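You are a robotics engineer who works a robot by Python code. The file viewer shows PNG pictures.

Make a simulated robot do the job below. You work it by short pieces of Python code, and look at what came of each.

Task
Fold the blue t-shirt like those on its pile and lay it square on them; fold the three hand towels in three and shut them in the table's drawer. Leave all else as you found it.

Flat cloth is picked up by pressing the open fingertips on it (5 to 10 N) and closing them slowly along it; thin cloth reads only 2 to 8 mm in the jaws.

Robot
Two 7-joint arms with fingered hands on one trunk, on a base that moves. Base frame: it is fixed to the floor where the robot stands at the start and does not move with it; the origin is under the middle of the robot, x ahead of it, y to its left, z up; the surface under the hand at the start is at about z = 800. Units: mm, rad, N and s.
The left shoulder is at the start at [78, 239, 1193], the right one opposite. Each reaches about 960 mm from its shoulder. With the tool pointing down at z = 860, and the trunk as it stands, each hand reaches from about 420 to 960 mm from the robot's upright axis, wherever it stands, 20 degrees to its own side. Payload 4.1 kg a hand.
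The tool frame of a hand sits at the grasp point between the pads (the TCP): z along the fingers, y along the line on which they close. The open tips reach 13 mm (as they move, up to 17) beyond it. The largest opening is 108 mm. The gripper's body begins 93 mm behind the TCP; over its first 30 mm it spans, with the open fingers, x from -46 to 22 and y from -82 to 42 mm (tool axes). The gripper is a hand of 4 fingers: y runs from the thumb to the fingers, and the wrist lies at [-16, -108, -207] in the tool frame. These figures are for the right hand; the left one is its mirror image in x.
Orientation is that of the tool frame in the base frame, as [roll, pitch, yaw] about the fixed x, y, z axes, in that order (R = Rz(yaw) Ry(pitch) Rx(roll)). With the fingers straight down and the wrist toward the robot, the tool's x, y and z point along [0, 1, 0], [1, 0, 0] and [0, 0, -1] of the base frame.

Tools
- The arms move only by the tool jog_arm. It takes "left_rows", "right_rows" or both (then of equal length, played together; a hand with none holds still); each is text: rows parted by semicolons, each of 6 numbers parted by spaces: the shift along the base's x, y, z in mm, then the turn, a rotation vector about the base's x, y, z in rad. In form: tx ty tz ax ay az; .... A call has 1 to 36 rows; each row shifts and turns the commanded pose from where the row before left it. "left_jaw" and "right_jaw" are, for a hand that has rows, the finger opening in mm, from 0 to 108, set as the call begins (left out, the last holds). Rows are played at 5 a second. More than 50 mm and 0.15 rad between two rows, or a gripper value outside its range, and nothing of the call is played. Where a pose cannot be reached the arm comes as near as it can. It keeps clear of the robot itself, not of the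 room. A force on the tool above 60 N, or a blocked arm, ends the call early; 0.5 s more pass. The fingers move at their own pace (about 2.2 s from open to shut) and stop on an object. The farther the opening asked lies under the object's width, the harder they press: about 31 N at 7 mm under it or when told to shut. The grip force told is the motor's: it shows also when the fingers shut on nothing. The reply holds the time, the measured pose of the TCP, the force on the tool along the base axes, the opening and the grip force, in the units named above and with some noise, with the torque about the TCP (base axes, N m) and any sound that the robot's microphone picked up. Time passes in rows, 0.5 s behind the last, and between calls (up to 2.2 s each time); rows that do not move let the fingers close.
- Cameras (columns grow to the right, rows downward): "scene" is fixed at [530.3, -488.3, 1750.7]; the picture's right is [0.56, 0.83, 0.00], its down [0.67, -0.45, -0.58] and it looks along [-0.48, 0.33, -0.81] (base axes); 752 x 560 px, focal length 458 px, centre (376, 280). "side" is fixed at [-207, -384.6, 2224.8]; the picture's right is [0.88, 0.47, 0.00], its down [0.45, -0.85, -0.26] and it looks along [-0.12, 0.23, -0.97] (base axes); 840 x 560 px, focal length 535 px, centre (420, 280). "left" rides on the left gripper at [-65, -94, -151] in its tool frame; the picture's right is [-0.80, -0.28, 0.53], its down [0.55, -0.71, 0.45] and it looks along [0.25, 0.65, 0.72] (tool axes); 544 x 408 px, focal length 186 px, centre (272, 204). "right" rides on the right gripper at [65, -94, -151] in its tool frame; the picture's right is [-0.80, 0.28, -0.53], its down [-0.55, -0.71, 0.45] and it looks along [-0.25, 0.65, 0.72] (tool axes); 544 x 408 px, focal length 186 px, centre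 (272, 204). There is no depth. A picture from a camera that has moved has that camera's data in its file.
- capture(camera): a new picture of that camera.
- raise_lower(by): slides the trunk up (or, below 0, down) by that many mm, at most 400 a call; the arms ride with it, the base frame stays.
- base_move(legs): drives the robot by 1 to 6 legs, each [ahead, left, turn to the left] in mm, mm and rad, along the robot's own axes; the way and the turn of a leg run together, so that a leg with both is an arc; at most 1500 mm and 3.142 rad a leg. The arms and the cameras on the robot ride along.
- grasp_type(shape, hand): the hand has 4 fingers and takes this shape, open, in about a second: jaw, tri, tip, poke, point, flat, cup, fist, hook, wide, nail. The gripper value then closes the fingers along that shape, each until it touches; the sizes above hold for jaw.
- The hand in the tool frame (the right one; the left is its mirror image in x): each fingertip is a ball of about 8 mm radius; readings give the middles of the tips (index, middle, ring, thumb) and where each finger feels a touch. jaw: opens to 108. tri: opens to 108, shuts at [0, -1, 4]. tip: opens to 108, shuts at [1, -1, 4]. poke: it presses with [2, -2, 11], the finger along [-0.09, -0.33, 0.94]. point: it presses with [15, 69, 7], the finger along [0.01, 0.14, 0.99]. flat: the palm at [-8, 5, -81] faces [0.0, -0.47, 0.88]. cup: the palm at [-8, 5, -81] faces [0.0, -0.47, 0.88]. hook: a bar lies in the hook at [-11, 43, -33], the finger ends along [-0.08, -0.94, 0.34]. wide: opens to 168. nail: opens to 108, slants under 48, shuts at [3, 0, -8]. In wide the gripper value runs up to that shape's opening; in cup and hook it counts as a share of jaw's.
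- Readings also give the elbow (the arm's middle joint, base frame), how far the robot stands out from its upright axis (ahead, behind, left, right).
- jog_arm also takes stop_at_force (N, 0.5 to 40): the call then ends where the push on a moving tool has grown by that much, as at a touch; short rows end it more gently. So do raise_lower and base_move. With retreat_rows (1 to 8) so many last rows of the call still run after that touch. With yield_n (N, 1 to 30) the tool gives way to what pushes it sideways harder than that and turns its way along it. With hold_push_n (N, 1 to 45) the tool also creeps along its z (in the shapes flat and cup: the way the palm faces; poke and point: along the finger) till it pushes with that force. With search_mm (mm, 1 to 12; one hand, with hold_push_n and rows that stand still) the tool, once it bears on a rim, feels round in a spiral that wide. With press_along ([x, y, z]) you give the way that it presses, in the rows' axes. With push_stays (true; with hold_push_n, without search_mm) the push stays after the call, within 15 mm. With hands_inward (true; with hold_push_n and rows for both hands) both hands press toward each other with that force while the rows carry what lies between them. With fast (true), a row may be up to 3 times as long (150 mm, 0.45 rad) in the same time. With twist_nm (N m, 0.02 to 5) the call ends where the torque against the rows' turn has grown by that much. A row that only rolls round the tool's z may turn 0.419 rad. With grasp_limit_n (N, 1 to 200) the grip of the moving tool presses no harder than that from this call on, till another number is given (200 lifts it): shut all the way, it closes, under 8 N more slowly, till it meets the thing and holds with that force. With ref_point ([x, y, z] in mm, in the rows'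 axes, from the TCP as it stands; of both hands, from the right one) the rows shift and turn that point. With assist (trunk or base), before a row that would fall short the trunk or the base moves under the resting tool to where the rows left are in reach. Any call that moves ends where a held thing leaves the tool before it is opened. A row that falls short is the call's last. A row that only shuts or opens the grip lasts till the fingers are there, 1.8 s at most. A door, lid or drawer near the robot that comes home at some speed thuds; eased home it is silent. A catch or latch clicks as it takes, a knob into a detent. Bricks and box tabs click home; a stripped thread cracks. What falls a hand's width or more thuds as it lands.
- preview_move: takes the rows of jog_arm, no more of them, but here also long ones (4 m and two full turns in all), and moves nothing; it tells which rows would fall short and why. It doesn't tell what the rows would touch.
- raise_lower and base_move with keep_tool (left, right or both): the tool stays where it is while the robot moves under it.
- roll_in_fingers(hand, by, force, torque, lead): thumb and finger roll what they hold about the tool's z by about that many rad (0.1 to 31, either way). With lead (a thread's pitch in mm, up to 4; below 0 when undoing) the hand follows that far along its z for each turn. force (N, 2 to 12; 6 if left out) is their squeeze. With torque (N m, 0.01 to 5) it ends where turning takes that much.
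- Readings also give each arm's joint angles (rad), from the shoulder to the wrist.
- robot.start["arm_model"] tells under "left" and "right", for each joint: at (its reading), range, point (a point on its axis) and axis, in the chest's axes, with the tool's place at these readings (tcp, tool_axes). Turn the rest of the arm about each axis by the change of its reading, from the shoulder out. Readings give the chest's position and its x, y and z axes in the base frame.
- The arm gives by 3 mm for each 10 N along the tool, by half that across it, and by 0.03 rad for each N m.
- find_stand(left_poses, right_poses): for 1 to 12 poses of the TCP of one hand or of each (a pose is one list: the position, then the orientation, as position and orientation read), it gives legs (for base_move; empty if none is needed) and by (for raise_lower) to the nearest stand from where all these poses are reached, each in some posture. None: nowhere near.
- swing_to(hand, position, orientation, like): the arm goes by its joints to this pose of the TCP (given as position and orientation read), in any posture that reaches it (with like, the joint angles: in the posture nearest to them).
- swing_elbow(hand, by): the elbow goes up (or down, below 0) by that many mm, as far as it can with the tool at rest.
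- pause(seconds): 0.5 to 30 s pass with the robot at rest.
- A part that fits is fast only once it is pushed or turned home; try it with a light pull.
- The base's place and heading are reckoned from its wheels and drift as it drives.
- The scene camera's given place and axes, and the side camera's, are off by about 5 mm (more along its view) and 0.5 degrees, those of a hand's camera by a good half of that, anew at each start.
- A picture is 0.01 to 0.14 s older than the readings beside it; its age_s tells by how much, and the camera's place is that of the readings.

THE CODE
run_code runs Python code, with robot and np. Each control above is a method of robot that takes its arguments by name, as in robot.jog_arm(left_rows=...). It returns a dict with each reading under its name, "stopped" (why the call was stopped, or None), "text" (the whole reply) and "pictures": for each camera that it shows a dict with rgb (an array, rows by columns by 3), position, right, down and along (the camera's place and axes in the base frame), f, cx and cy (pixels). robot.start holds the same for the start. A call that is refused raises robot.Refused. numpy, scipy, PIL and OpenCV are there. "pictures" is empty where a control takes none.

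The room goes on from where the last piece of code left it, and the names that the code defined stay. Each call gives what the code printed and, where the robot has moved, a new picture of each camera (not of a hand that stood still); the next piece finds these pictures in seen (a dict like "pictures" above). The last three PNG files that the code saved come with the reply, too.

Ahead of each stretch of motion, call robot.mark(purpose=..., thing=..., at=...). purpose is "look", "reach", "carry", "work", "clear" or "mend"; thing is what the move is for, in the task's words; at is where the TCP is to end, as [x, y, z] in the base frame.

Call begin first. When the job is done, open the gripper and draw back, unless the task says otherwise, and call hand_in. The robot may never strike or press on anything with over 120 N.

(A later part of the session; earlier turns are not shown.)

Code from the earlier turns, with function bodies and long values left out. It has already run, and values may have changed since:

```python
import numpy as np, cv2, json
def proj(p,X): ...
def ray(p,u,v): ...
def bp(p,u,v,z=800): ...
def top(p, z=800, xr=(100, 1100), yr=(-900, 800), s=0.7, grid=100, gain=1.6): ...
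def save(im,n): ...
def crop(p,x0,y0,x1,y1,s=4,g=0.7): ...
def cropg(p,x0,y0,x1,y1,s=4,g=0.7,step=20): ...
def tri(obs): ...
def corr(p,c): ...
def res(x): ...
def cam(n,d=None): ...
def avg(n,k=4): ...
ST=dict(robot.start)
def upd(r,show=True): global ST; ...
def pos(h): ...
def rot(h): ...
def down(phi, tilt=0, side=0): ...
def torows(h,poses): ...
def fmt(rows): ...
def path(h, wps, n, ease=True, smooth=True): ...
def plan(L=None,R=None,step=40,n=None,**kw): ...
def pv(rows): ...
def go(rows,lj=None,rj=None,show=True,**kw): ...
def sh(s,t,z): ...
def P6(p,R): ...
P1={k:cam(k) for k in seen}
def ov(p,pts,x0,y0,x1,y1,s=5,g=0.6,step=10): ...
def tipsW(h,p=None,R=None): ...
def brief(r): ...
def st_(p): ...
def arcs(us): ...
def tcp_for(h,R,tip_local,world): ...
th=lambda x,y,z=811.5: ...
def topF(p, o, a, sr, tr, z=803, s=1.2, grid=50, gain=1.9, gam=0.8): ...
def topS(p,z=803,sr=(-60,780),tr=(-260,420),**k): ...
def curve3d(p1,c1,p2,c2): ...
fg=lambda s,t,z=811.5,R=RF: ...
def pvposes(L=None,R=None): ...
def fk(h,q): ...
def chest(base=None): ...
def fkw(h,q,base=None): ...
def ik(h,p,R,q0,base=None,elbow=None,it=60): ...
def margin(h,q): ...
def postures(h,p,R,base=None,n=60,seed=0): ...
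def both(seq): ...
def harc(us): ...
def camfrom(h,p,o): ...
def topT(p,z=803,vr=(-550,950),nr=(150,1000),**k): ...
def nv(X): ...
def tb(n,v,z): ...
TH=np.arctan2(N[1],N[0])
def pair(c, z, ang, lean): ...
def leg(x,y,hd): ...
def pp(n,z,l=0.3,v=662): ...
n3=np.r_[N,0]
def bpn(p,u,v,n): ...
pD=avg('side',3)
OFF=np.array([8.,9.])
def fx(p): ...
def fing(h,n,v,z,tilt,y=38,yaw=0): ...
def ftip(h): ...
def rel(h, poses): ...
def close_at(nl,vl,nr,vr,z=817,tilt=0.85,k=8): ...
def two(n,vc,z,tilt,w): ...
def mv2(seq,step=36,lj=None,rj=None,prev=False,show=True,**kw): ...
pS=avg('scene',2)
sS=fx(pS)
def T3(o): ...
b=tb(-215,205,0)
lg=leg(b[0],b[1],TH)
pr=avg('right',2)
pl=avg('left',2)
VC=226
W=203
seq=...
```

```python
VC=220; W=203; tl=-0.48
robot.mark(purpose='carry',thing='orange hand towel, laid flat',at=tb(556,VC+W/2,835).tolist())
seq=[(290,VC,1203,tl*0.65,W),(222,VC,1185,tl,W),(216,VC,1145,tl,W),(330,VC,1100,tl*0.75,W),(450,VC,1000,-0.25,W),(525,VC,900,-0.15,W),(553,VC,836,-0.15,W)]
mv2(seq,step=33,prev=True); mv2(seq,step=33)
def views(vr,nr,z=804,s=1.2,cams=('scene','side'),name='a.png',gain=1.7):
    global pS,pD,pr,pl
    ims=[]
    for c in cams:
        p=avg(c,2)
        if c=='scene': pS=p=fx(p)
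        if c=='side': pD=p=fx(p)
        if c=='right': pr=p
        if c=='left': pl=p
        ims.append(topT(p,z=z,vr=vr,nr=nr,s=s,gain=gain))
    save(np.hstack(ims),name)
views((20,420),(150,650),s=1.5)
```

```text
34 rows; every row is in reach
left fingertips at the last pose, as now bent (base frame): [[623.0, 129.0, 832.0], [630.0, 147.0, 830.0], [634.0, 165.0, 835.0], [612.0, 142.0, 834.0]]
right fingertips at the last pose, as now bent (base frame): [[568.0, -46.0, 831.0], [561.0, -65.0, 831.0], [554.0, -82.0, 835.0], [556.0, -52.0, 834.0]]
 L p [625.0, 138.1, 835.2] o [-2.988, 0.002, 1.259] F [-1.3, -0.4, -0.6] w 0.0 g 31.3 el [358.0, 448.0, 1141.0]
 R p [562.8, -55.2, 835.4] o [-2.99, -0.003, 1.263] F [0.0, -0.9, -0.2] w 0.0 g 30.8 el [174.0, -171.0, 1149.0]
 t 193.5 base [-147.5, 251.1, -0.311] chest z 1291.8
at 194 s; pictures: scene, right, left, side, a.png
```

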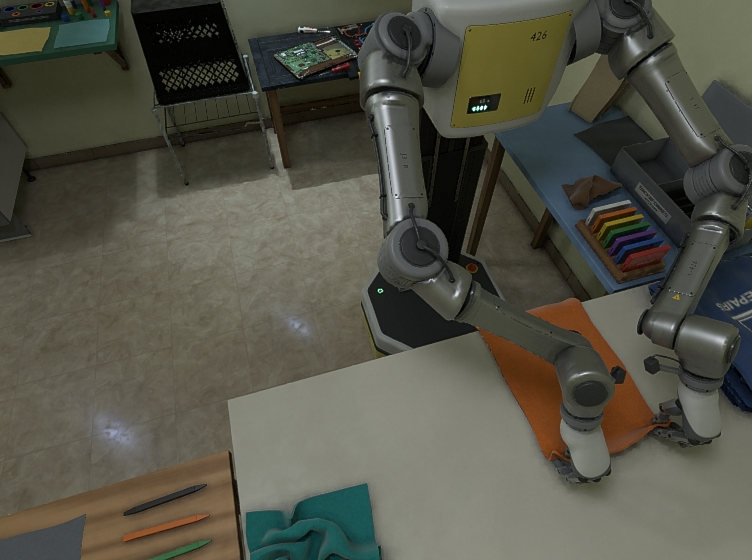

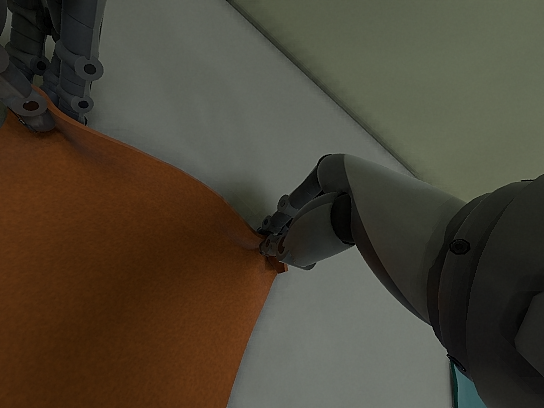

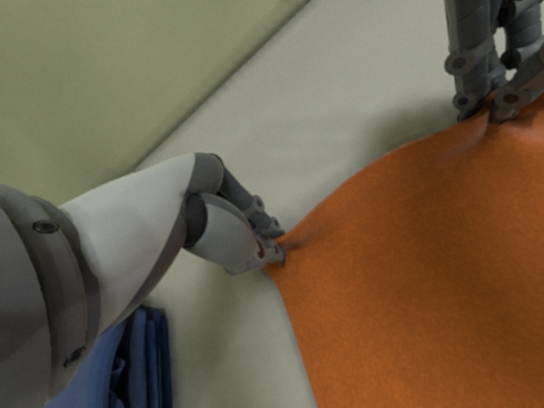

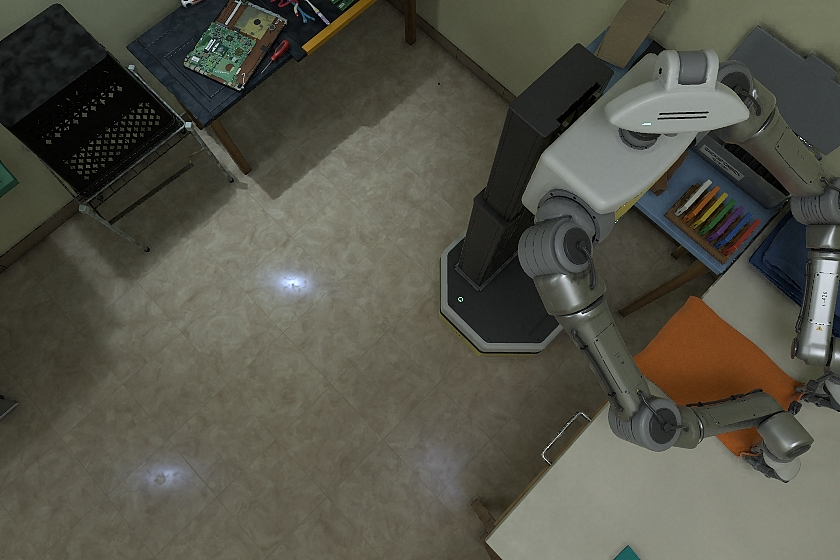

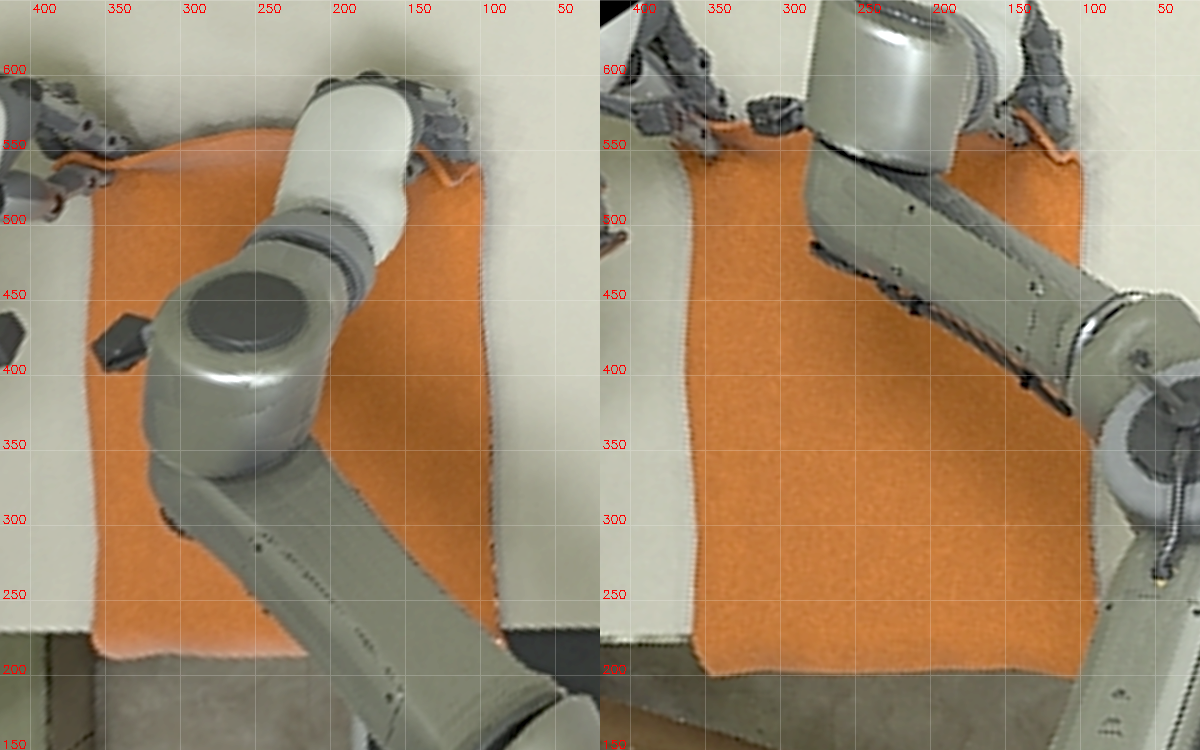

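```python
save(np.hstack([cropg(pS,530,280,610,340,7,0.6,10),cropg(pD,660,280,740,340,7,0.6,10)]),'a.png')
print(T3([(pS,574,297.5),(pD,694,296)]))
for z in(760,770,780,790): print(z,nv(bp(pD,694,296,z)),nv(bp(pD,665,326,z)),nv(bp(pD,635,358,z)),nv(bp(pS,550,305,z)))
```

```text
([208.0, 356.0, 796.0], [np.float64(0.3), np.float64(0.3)])
760 [215. 376. 760.] [212. 251. 760.] [210. 123. 760.] [193. 309. 760.]
770 [213. 371. 770.] [210. 246. 770.] [208. 119. 770.] [198. 303. 770.]
780 [211. 365. 780.] [208. 241. 780.] [207. 115. 780.] [203. 297. 780.]
790 [209. 360. 790.] [206. 237. 790.] [205. 112. 790.] [208. 291. 790.]
at 194 s; pictures: a.png
```

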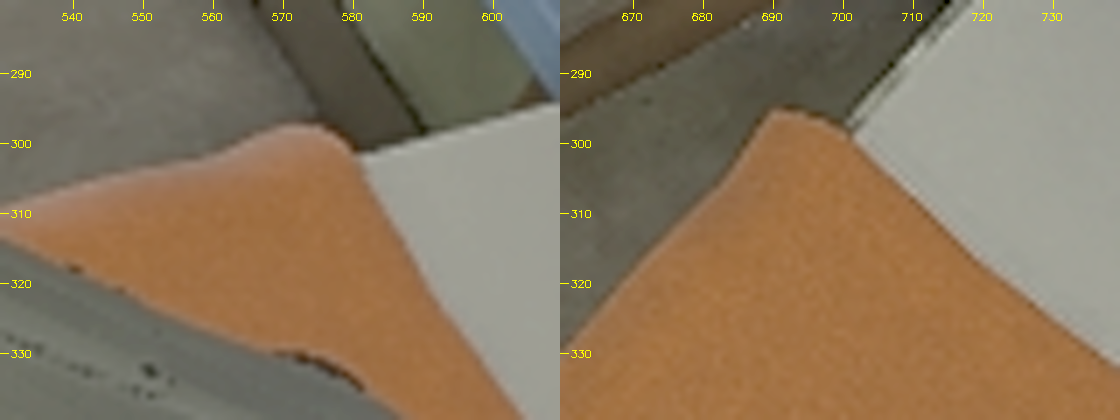

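```python
robot.mark(purpose='work',thing='orange hand towel, fold far third in',at=tb(350,VC+W/2,826).tolist())
seq=[(520,VC,872,-0.1,W),(455,VC,892,0.1,W),(390,VC,870,0.45,W),(352,VC,828,0.7,W)]
mv2(seq,step=30)
views((20,420),(150,550),z=812,s=1.5)
views((20,420),(150,550),z=806,s=1.5,cams=('right','left'),name='b.png')
```

```text
STOPPED: stopped in row 13 (left hand): the arm was blocked (forearm on something outside); the commanded pose is now the measured one
 L p [436.2, 192.0, 849.9] o [2.445, 0.0, 1.265] F [-0.7, -1.5, 0.1] w 0.0 g 31.2 el [241.0, 595.0, 1028.0]
 R p [372.9, 4.7, 833.3] o [2.454, 0.007, 1.26] F [-1.8, -1.3, 1.0] w 0.0 g 31.5 el [25.0, -228.0, 1036.1]
 t 197.8 base [-147.5, 251.1, -0.311] chest z 1292.1 {'the left forearm leant on something, up to 74 N': '', 'hardest press of base, trunk or arm so far': '74 N', 'stops so far': 1}
at 198 s; hardest press of base, trunk or arm so far: 74 N; pictures: scene, right, left, side, a.png, b.png
```

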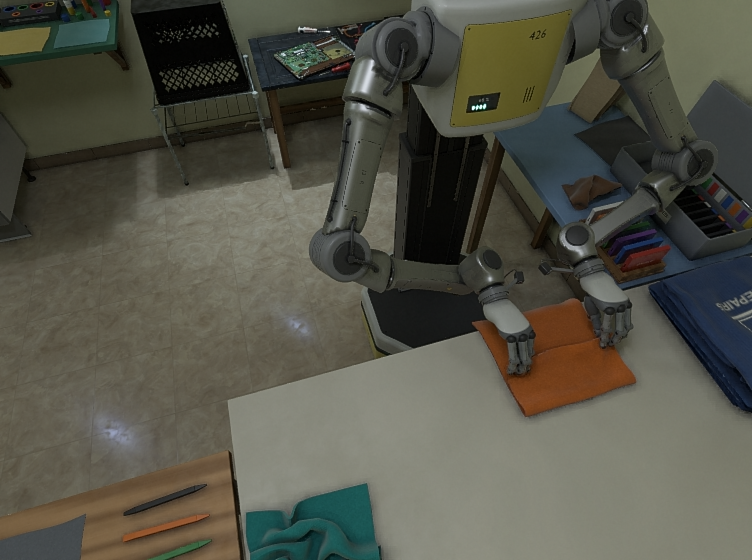

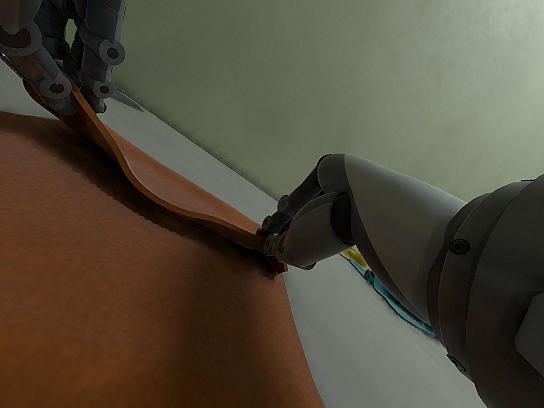

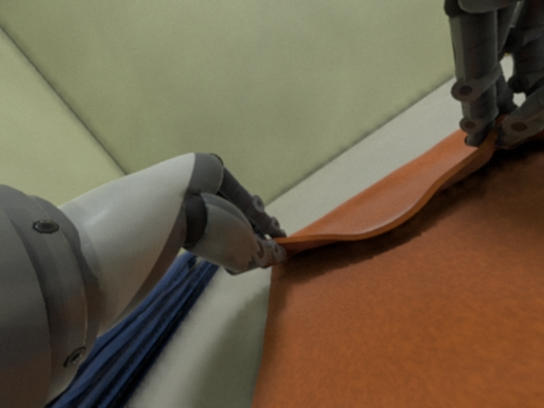

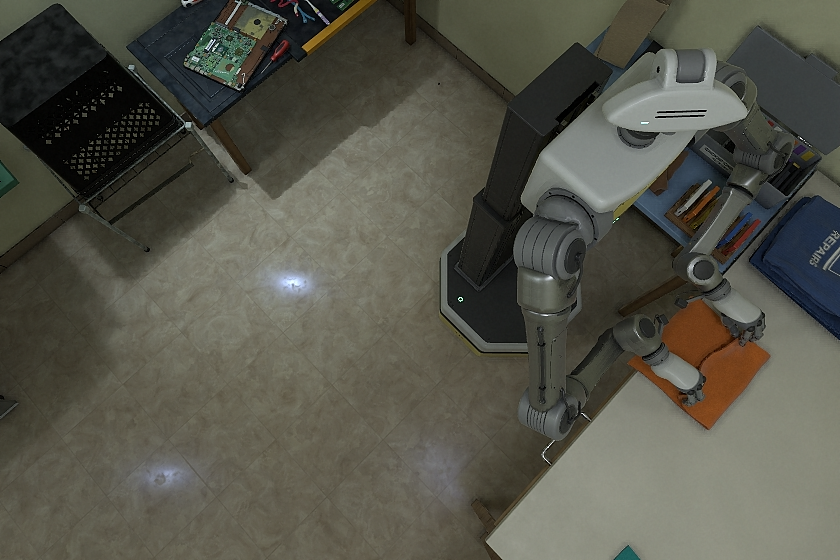

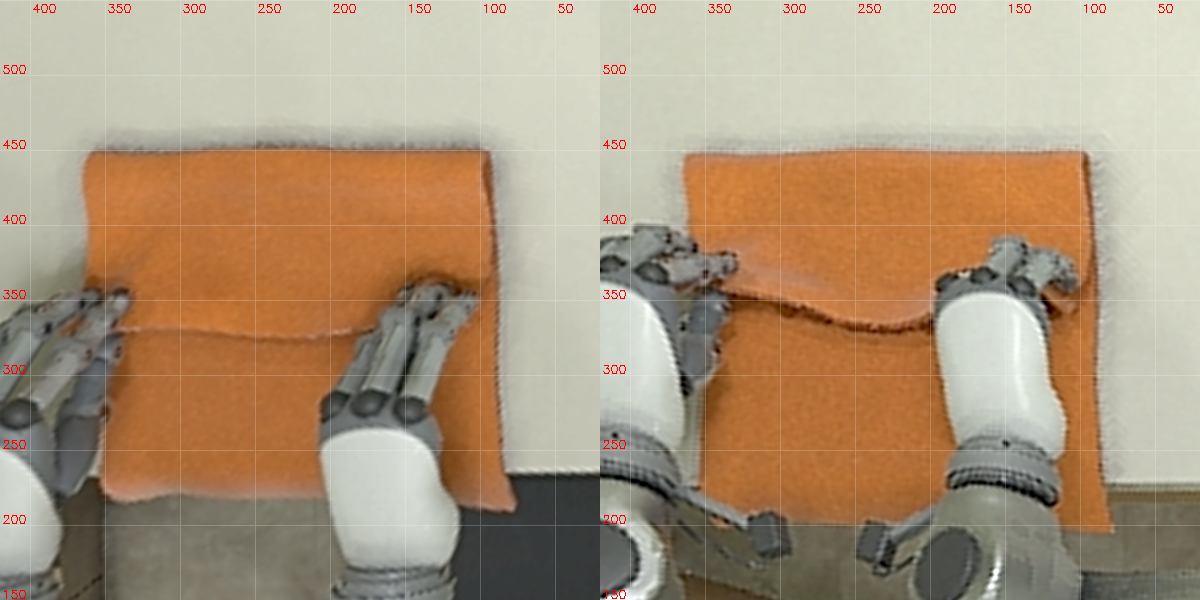

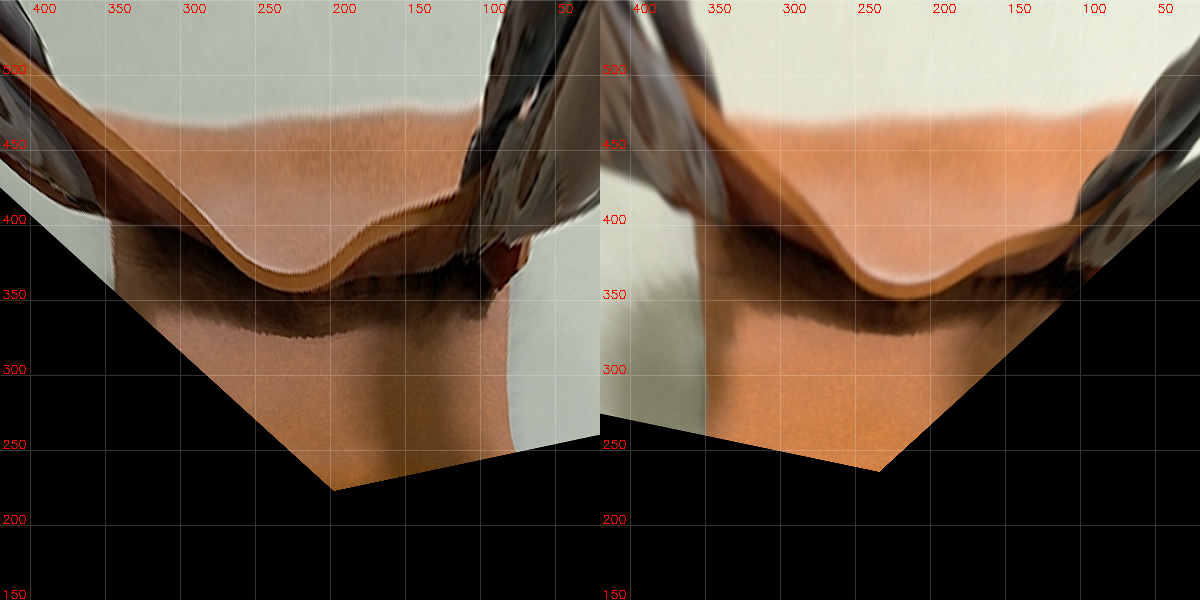

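```python
print(ST['text'])
q=ST['left_joint angles']; print([nv(x).tolist() for x in fkw('left',q)[2]])
a=cropg(pS,560,170,690,300,4,0.6); b=cropg(P1['scene'],560,170,690,300,4,0.6)
c=cropg(pD,650,150,780,280,4,0.6); d=cropg(P1['side'],650,150,780,280,4,0.6)
save(np.vstack([np.hstack([b,a]),np.hstack([d,c])]),'a.png')
```

```text
clock: 197.8
left_position: [436.2, 192.0, 849.9]
left_orientation: [2.445, 0.0, 1.265]
left_contact_force: [-0.7, -1.5, 0.1]
left_moment: [0.14, 0.2, 0.22]
left_gripper_width: 0.0
left_finger_force: 31.2
left_shape: jaw
left_fingertips: [[-9.0, 0.3, 4.2], [9.2, 1.9, 5.0], [28.4, 1.0, 0.6], [-0.3, -12.7, 3.9]]
left_joint angles: [0.518, 0.693, -1.454, 1.792, -0.808, -1.309, 1.915]
left_elbow: [241.0, 595.0, 1028.0]
right_position: [372.9, 4.7, 833.3]
right_orientation: [2.454, 0.007, 1.26]
right_contact_force: [-1.8, -1.3, 1.0]
right_moment: [0.38, -0.05, -0.08]
right_gripper_width: 0.0
right_finger_force: 31.5
right_shape: jaw
right_fingertips: [[10.1, 1.7, 4.0], [-9.8, 1.9, 4.5], [-28.6, 0.4, 0.7], [0.9, -7.0, 2.6]]
right_joint angles: [0.654, 0.6, -1.641, 1.73, -0.721, -1.442, 2.002]
right_elbow: [25.0, -228.0, 1036.1]
left joints allow a turn about the tool's z of: [6.109, -0.873]
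right joints allow a turn about the tool's z of: [0.873, -5.061]
the left forearm leant on something, up to 74 N
trunk travel left (down, up): [-799.0, 141.0]
robot x, y, heading: [-147.5, 251.1, -0.311]
stands out: [590.0, 290.0, 510.0, 480.0]
chest position: [-143.3, 251.4, 1292.1]
chest axes: [[0.9527, -0.3039, -0.0029], [0.3039, 0.9527, 0.0001], [0.0027, -0.0009, 1.0]]
hardest press of base, trunk or arm so far: 74 N
stops so far: 1
stopped in row 13 (left hand): the arm was blocked (forearm on something outside); the commanded pose is now the measured one
[[-146.0, 364.0, 1292.0], [-135.0, 437.0, 1295.0], [-82.0, 506.0, 1219.0], [49.0, 642.0, 1027.0], [85.0, 559.0, 964.0], [139.0, 333.0, 940.0], [193.0, 333.0, 927.0]]
at 198 s; hardest press of base, trunk or arm so far: 74 N; pictures: a.png
```

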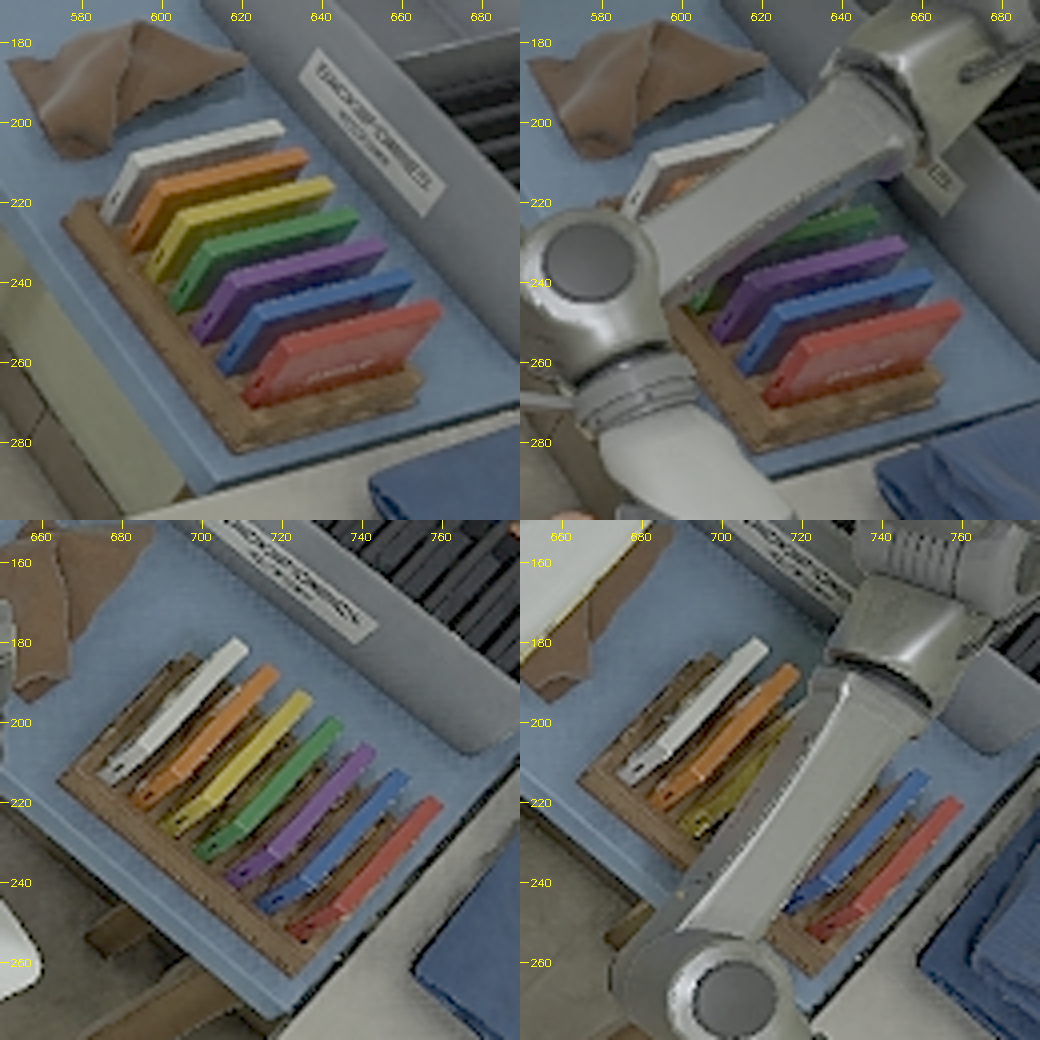

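```python
robot.mark(purpose='clear',thing='orange hand towel, far third',at=tb(335,172,975).tolist())
go({'left':[np.r_[-n3*1+[0,0,2],0,0,0]]*2+[np.r_[-n3*9+[0,0,1],0,0,0]]*2,'right':[np.r_[-n3*1+[0,0,2],0,0,0]]*2+[np.r_[-n3*9+[0,0,1],0,0,0]]*2},lj=36,rj=36)
upd(robot.raise_lower(by=110),False)
b=tb(-260,40,0); r=upd(robot.base_move(legs=[leg(b[0],b[1],TH)])); print(nv(pos('left')),nv(pos('right')))
views((20,420),(150,550),z=810,s=1.5)
views((20,420),(150,550),z=806,s=1.5,cams=('right','left'),name='b.png')
```

```text
L p [418.0, 198.0, 855.5] o [2.445, 0.001, 1.266] F [0.1, -1.2, -0.4] w 36.4 g 0.0 el [232.0, 603.0, 1025.0]
 R p [354.1, 10.9, 839.1] o [2.454, 0.007, 1.26] F [-0.9, 0.1, 1.0] w 36.4 g 0.1 el [15.0, -230.0, 1031.0]
 t 199.2 base [-147.5, 251.1, -0.311] chest z 1292.2 {'hardest press of base, trunk or arm so far': '74 N', 'stops so far': 1}
 L p [332.2, 70.5, 964.4] o [2.445, 0.004, 1.267] F [-1.2, -1.2, 0.0] w 36.4 g 0.0 el [146.0, 472.0, 1136.0]
 R p [269.7, -117.0, 948.6] o [2.454, 0.008, 1.264] F [-0.9, 0.0, 0.3] w 36.4 g 0.0 el [-69.0, -361.0, 1142.0]
 t 202.7 base [-234.2, 121.1, -0.304] chest z 1401.6 {'hardest press of base, trunk or arm so far': '74 N', 'stops so far': 1}
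[295. 168. 964.] [293. -29. 949.]
at 203 s; hardest press of base, trunk or arm so far: 74 N; pictures: scene, right, left, side, a.png, b.png
```

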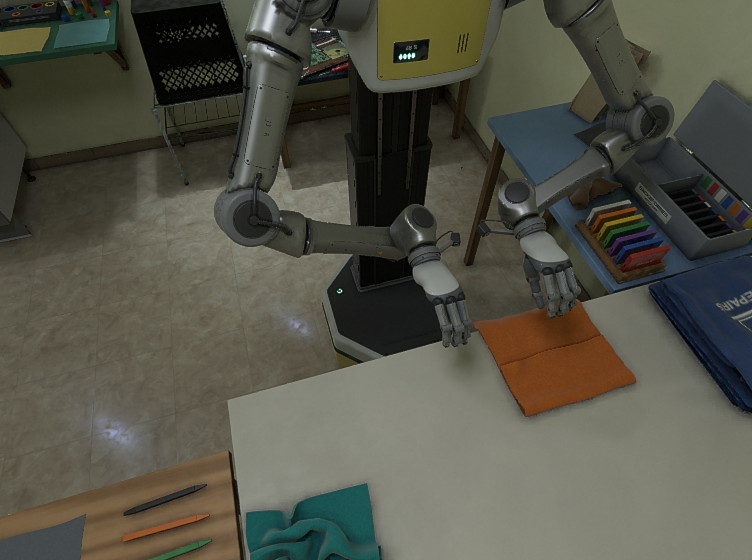

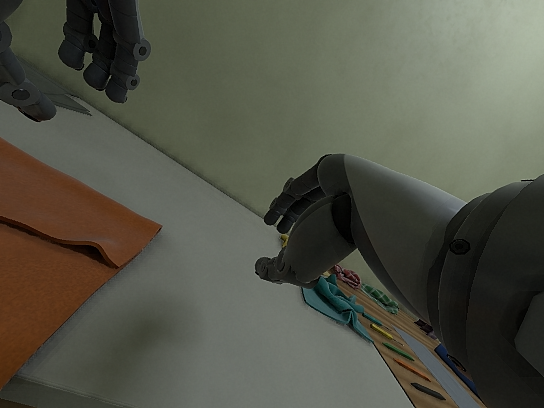

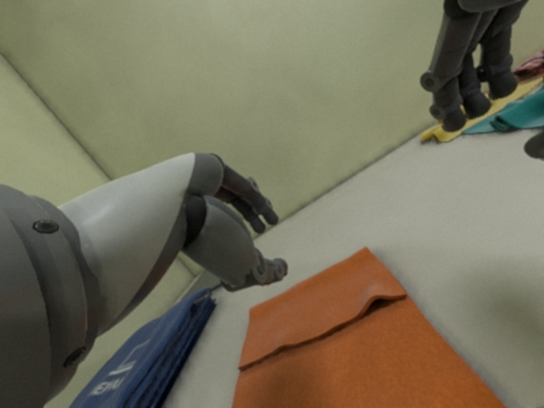

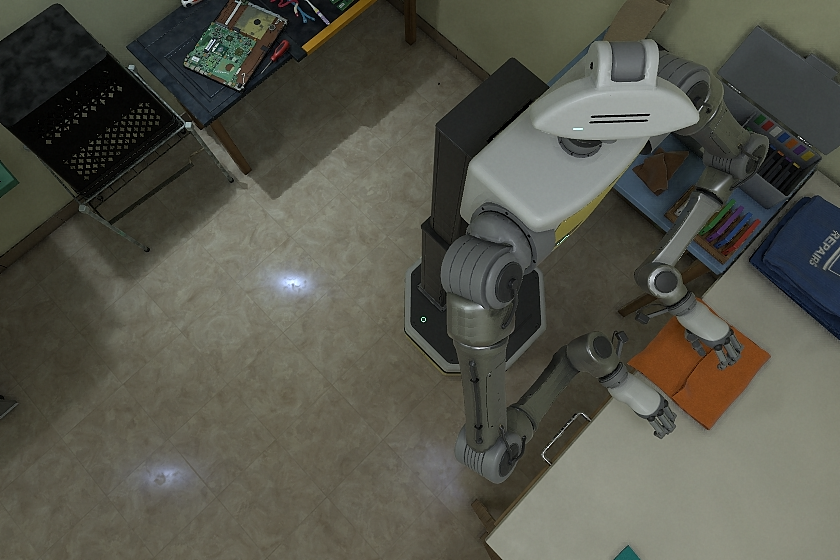

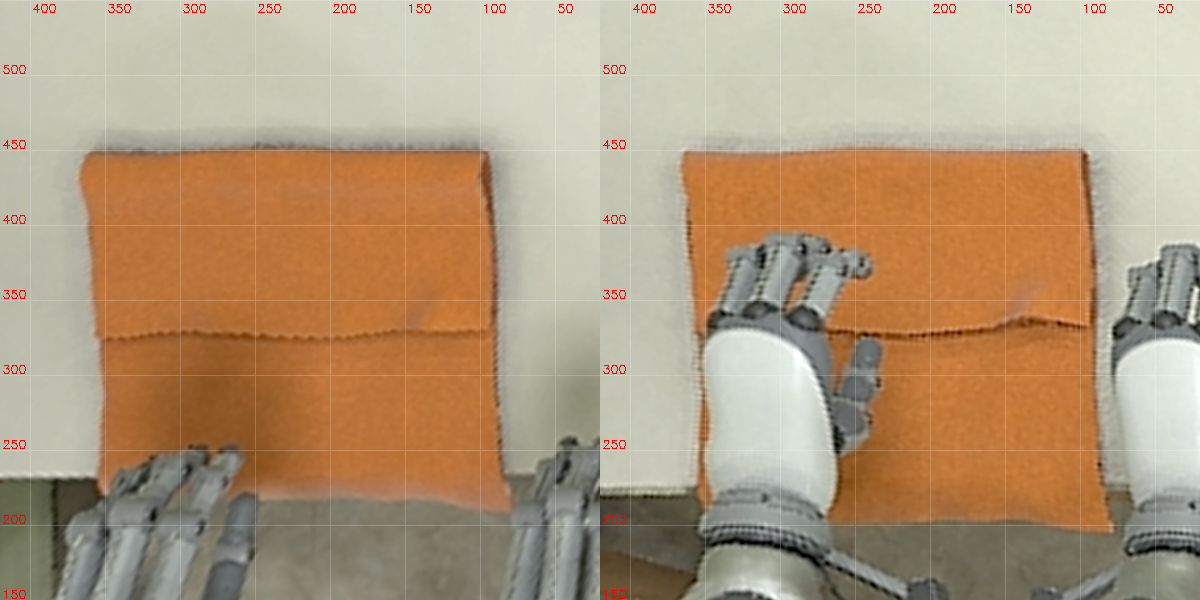

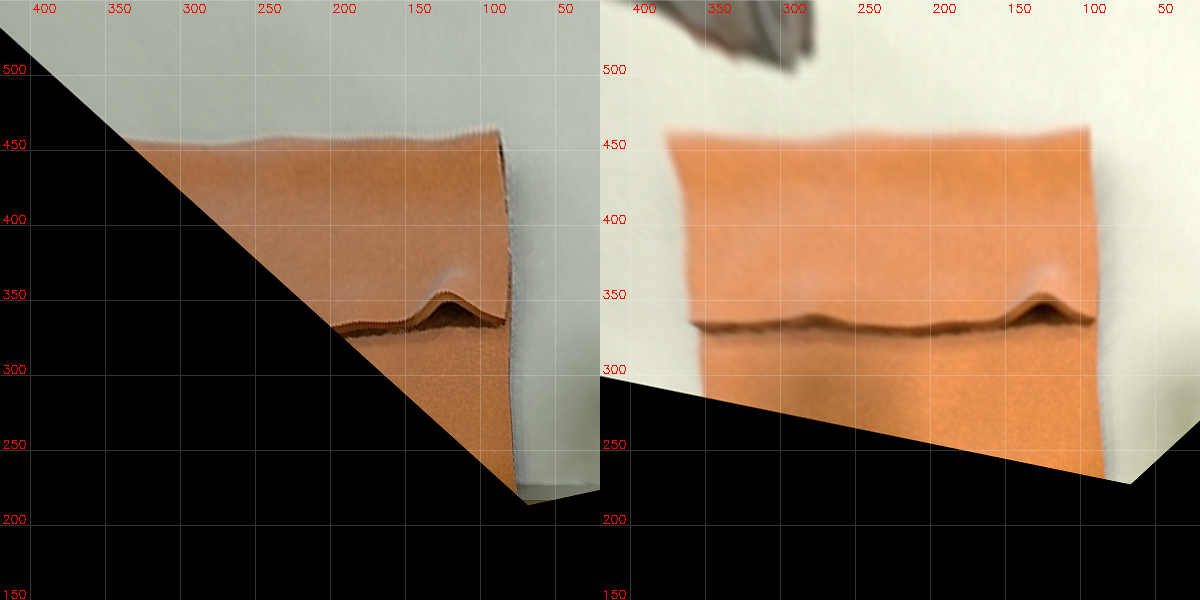

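```python
print(ST.keys()); print(OFF)
views((-600,500),(120,1000),s=1.0)
pl=avg('left',2); pr=avg('right',2)
save(np.hstack([pS['rgb'],pD['rgb']]),'b.png')
save(np.hstack([cv2.resize(pl['rgb'],None,fx=1.5,fy=1.5),cv2.resize(pr['rgb'],None,fx=1.5,fy=1.5)]),'c.png')
```

```text
dict_keys(['stopped', 'text', 'clock', 'left_position', 'left_orientation', 'left_contact_force', 'left_moment', 'left_gripper_width', 'left_finger_force', 'left_shape', 'left_fingertips', 'left_joint angles', 'left_elbow', 'right_position', 'right_orientation', 'right_contact_force', 'right_moment', 'right_gripper_width', 'right_finger_force', 'right_shape', 'right_fingertips', 'right_joint angles', 'right_elbow', 'trunk travel left (down, up)', 'robot x, y, heading', 'stands out', 'chest position', 'chest axes', 'pictures', 'arm_model', "left joints allow a turn about the tool's z of", "right joints allow a turn about the tool's z of", 'stopped in row 4 (right hand)', 'left_mean force', 'right_mean force', 'taken', 'stopped in row 4 (left hand)', 'stopped in row 3 (right hand)', 'left_touch', 'stopped in row 2 (right hand)', 'the left forearm leant on something, up to 74 N', 'hardest press of base, trunk or arm so far', 'stops so far', 'stopped in row 13 (left hand)'])
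[8. 9.]
at 203 s; hardest press of base, trunk or arm so far: 74 N; pictures: b.png, c.png
```

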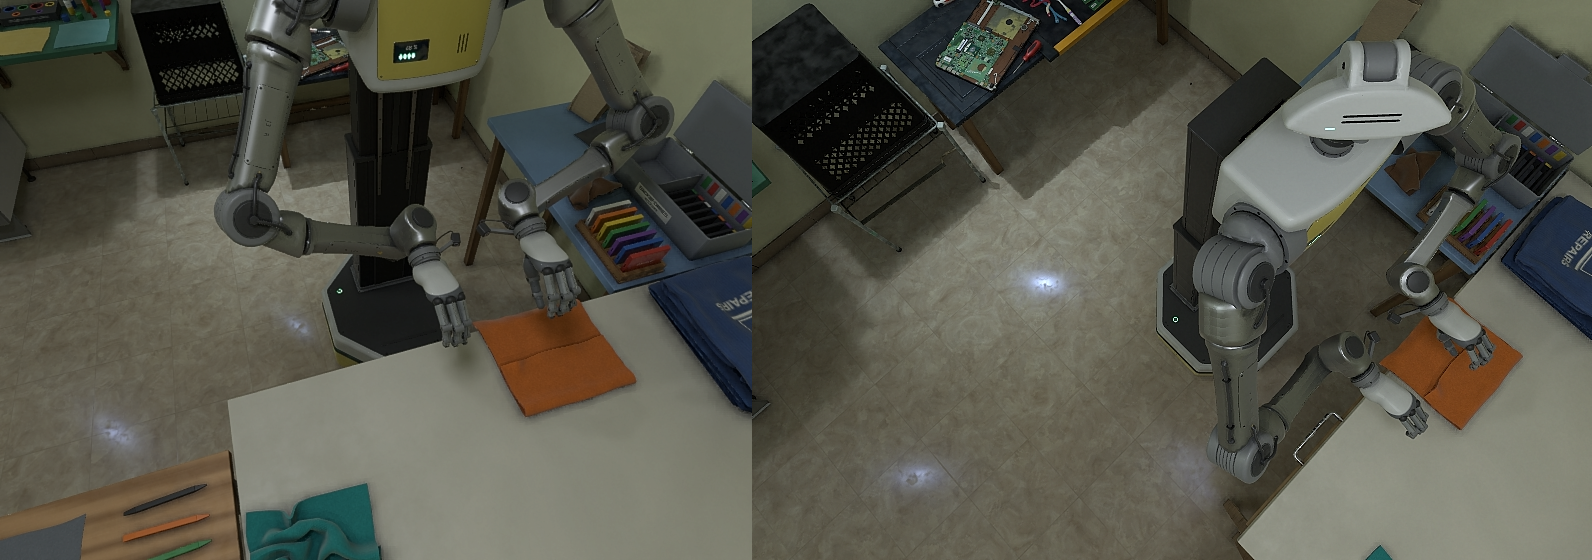

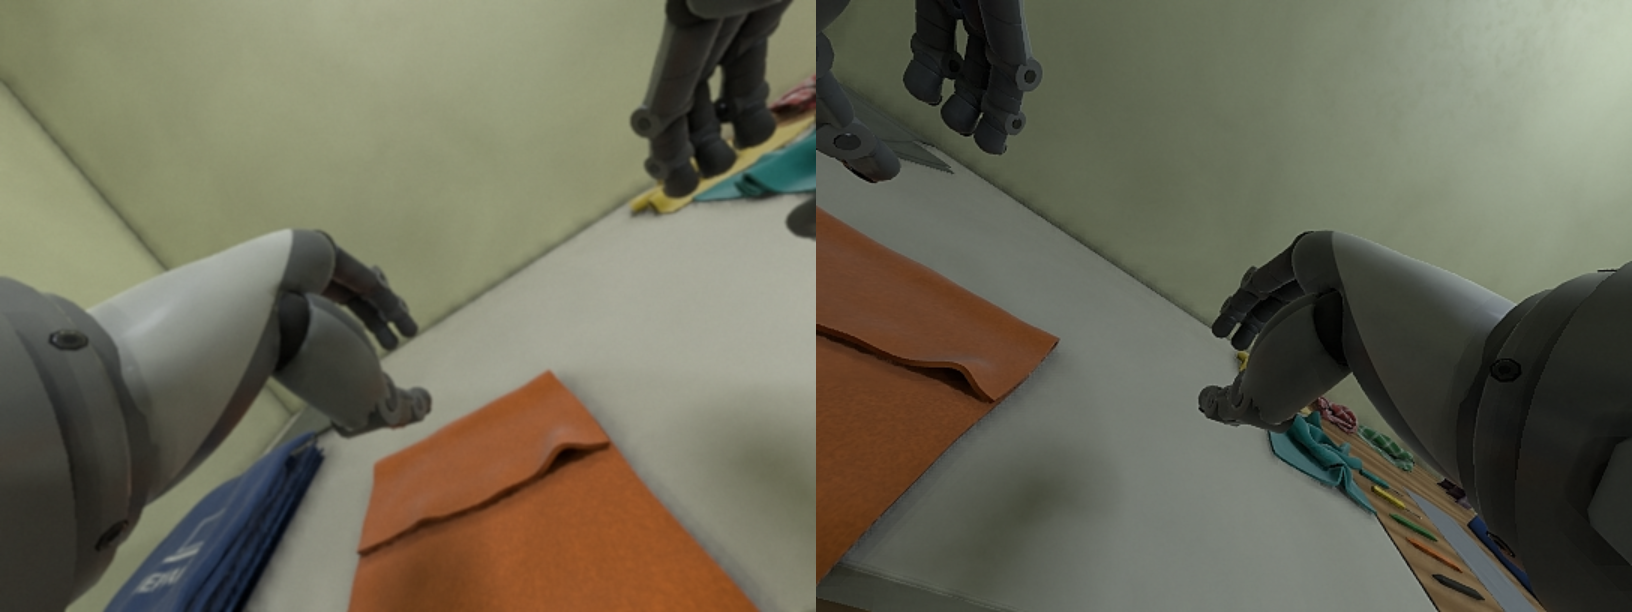

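```python
views((-50,500),(130,520),s=1.5,name='d.png')
print(ST['left_joint angles'],ST['right_joint angles'])
print(ST['left_fingertips'])
for t in(0.6,0.85):
  for h,v in(('left',319),('right',115)):
    p,R=fing(h,234,v,813,t,y=33)
    q,e=ik(h,p,R,ST[h+'_joint angles'])
    print(t,h,nv(p),e,margin(h,q).round(2),[nv(x).tolist() for x in fkw(h,q)[2][[1,3,5]]])
```

```text
[0.494, 0.705, -1.464, 1.848, -0.827, -1.347, 1.894] [0.635, 0.609, -1.649, 1.784, -0.742, -1.484, 1.977]
[[-8.9, 25.4, 3.9], [10.2, 25.1, 5.4], [28.2, 25.9, 0.2], [0.9, -26.1, 3.5]]
0.6 left [205. 319. 798.] 7.940333317660157e-05 [1.44 1.27 1.02 1.02 1.74 0.88 0.58] [[-181.0, 290.0, 1401.0], [-86.0, 556.0, 1141.0], [-2.0, 335.0, 907.0]]
0.6 right [205. 115. 798.] 6.88505927338411e-07 [1.63 0.54 0.8  1.17 2.1  0.54 0.86] [[-176.0, -188.0, 1405.0], [-12.0, -199.0, 1058.0], [-2.0, 99.0, 907.0]]
0.85 left [209. 319. 791.] 6.547045551450457e-06 [1.41 1.15 1.02 1.2  1.5  0.71 0.38] [[-182.0, 290.0, 1401.0], [-93.0, 523.0, 1109.0], [-18.0, 335.0, 846.0]]
0.85 right [209. 115. 791.] 1.9952534261285285e-05 [1.58 0.44 0.76 0.86 1.88 0.48 0.66] [[-177.0, -188.0, 1405.0], [-36.0, -165.0, 1048.0], [-18.0, 99.0, 846.0]]
at 203 s; hardest press of base, trunk or arm so far: 74 N; pictures: d.png
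```

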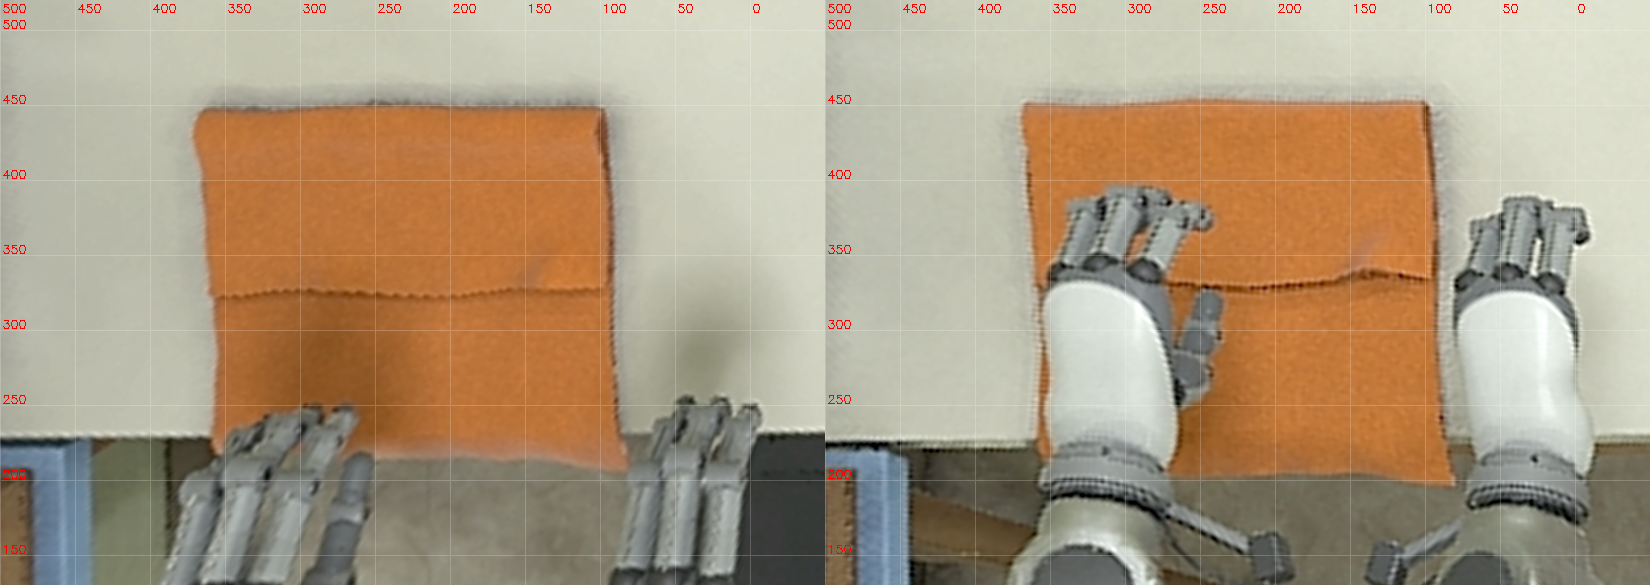

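```python
VL,VR=320,117
L=[fing('left',232,VL-15,880,0.82),fing('left',230,VL,842,0.85),fing('left',234,VL,814,0.85)]
R=[fing('right',232,VR-15,880,0.82),fing('right',230,VR,842,0.85),fing('right',234,VR,814,0.85)]
rows=plan(L=L,R=R,step=32)
pv(rows)
for h,w in(('left',L),('right',R)):
    print(h,[(nv(p+Rr.apply([0,-38,3])).tolist()) for p,Rr in path(h,w,len(rows[h]))])
```

```text
11 rows; every row is in reach
left fingertips at the last pose, as now bent (base frame): [[309.0, 227.0, 806.0], [315.0, 243.0, 805.0], [317.0, 262.0, 809.0], [279.0, 247.0, 767.0]]
right fingertips at the last pose, as now bent (base frame): [[252.0, 50.0, 804.0], [246.0, 31.0, 804.0], [238.0, 15.0, 808.0], [215.0, 50.0, 766.0]]
left [[255.0, 184.0, 933.0], [240.0, 202.0, 925.0], [225.0, 223.0, 914.0], [211.0, 243.0, 899.0], [198.0, 263.0, 881.0], [189.0, 281.0, 861.0], [182.0, 296.0, 840.0], [179.0, 308.0, 819.0], [178.0, 319.0, 795.0], [180.0, 320.0, 774.0], [183.0, 320.0, 758.0]]
right [[252.0, -14.0, 919.0], [238.0, 4.0, 912.0], [223.0, 24.0, 903.0], [209.0, 44.0, 890.0], [197.0, 63.0, 874.0], [188.0, 81.0, 855.0], [182.0, 95.0, 836.0], [178.0, 107.0, 816.0], [178.0, 116.0, 793.0], [181.0, 117.0, 774.0], [183.0, 117.0, 758.0]]
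at 203 s; hardest press of base, trunk or arm so far: 74 N; pictures: scene, side
```

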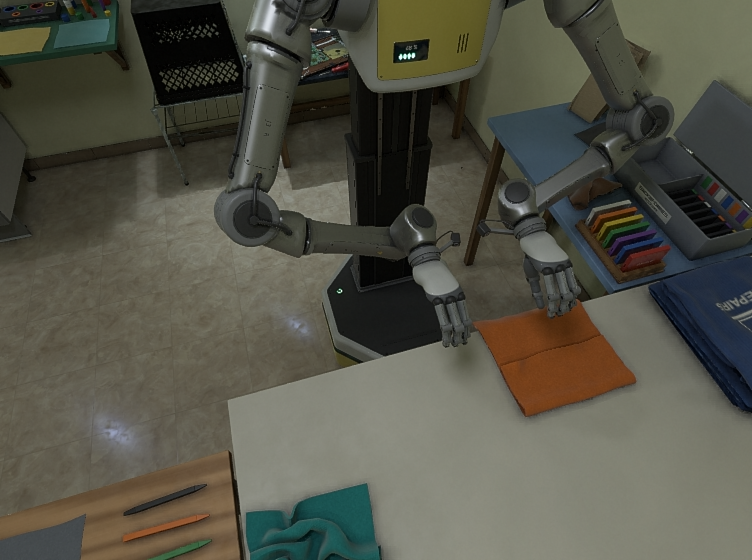

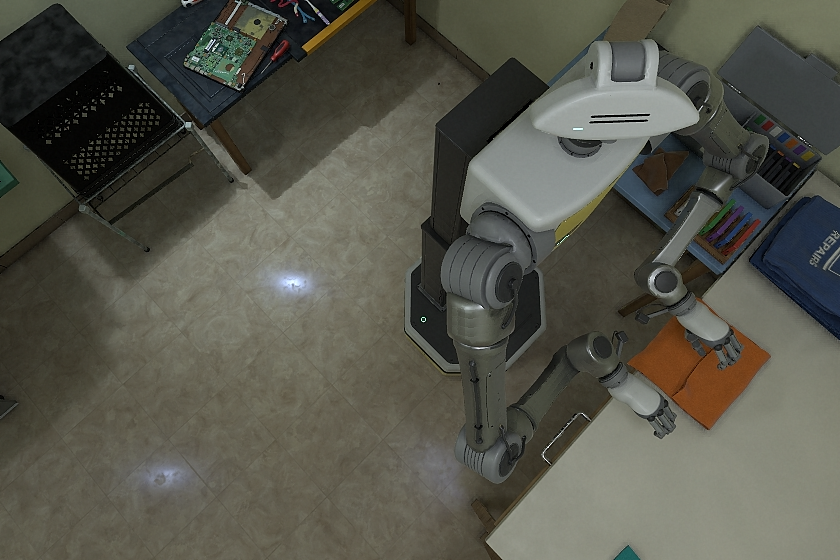

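```python
robot.mark(purpose='reach',thing='orange hand towel, near edge',at=L[-1][0].round().tolist())
r=go(rows,lj=60,rj=60)
print(ftip('left'),ftip('right'),[nv(x).tolist() for x in fkw('left',ST['left_joint angles'])[2][[1,3,5]]])
pl=avg('left',2); pr=avg('right',2)
save(np.hstack([cropg(pl,150,120,420,380,3),cropg(pr,124,120,394,380,3)]),'c.png')
```

```text
L p [292.3, 240.6, 789.2] o [2.288, -0.005, 1.26] F [-0.1, -1.1, 0.7] w 58.5 g 0.1 el [70.0, 521.0, 1113.0]
 R p [230.2, 47.2, 788.2] o [2.293, 0.001, 1.259] F [-1.7, -1.2, 0.1] w 57.1 g 0.0 el [-88.9, -146.0, 1047.0]
 t 205.9 base [-234.2, 121.1, -0.304] chest z 1401.3 {'hardest press of base, trunk or arm so far': '74 N', 'stops so far': 1}
[233. 319. 815.] [233. 115. 813.] [[-184.0, 288.0, 1401.0], [-91.0, 521.0, 1111.0], [-23.0, 336.0, 844.0]]
at 206 s; hardest press of base, trunk or arm so far: 74 N; pictures: scene, right, left, side, c.png
```

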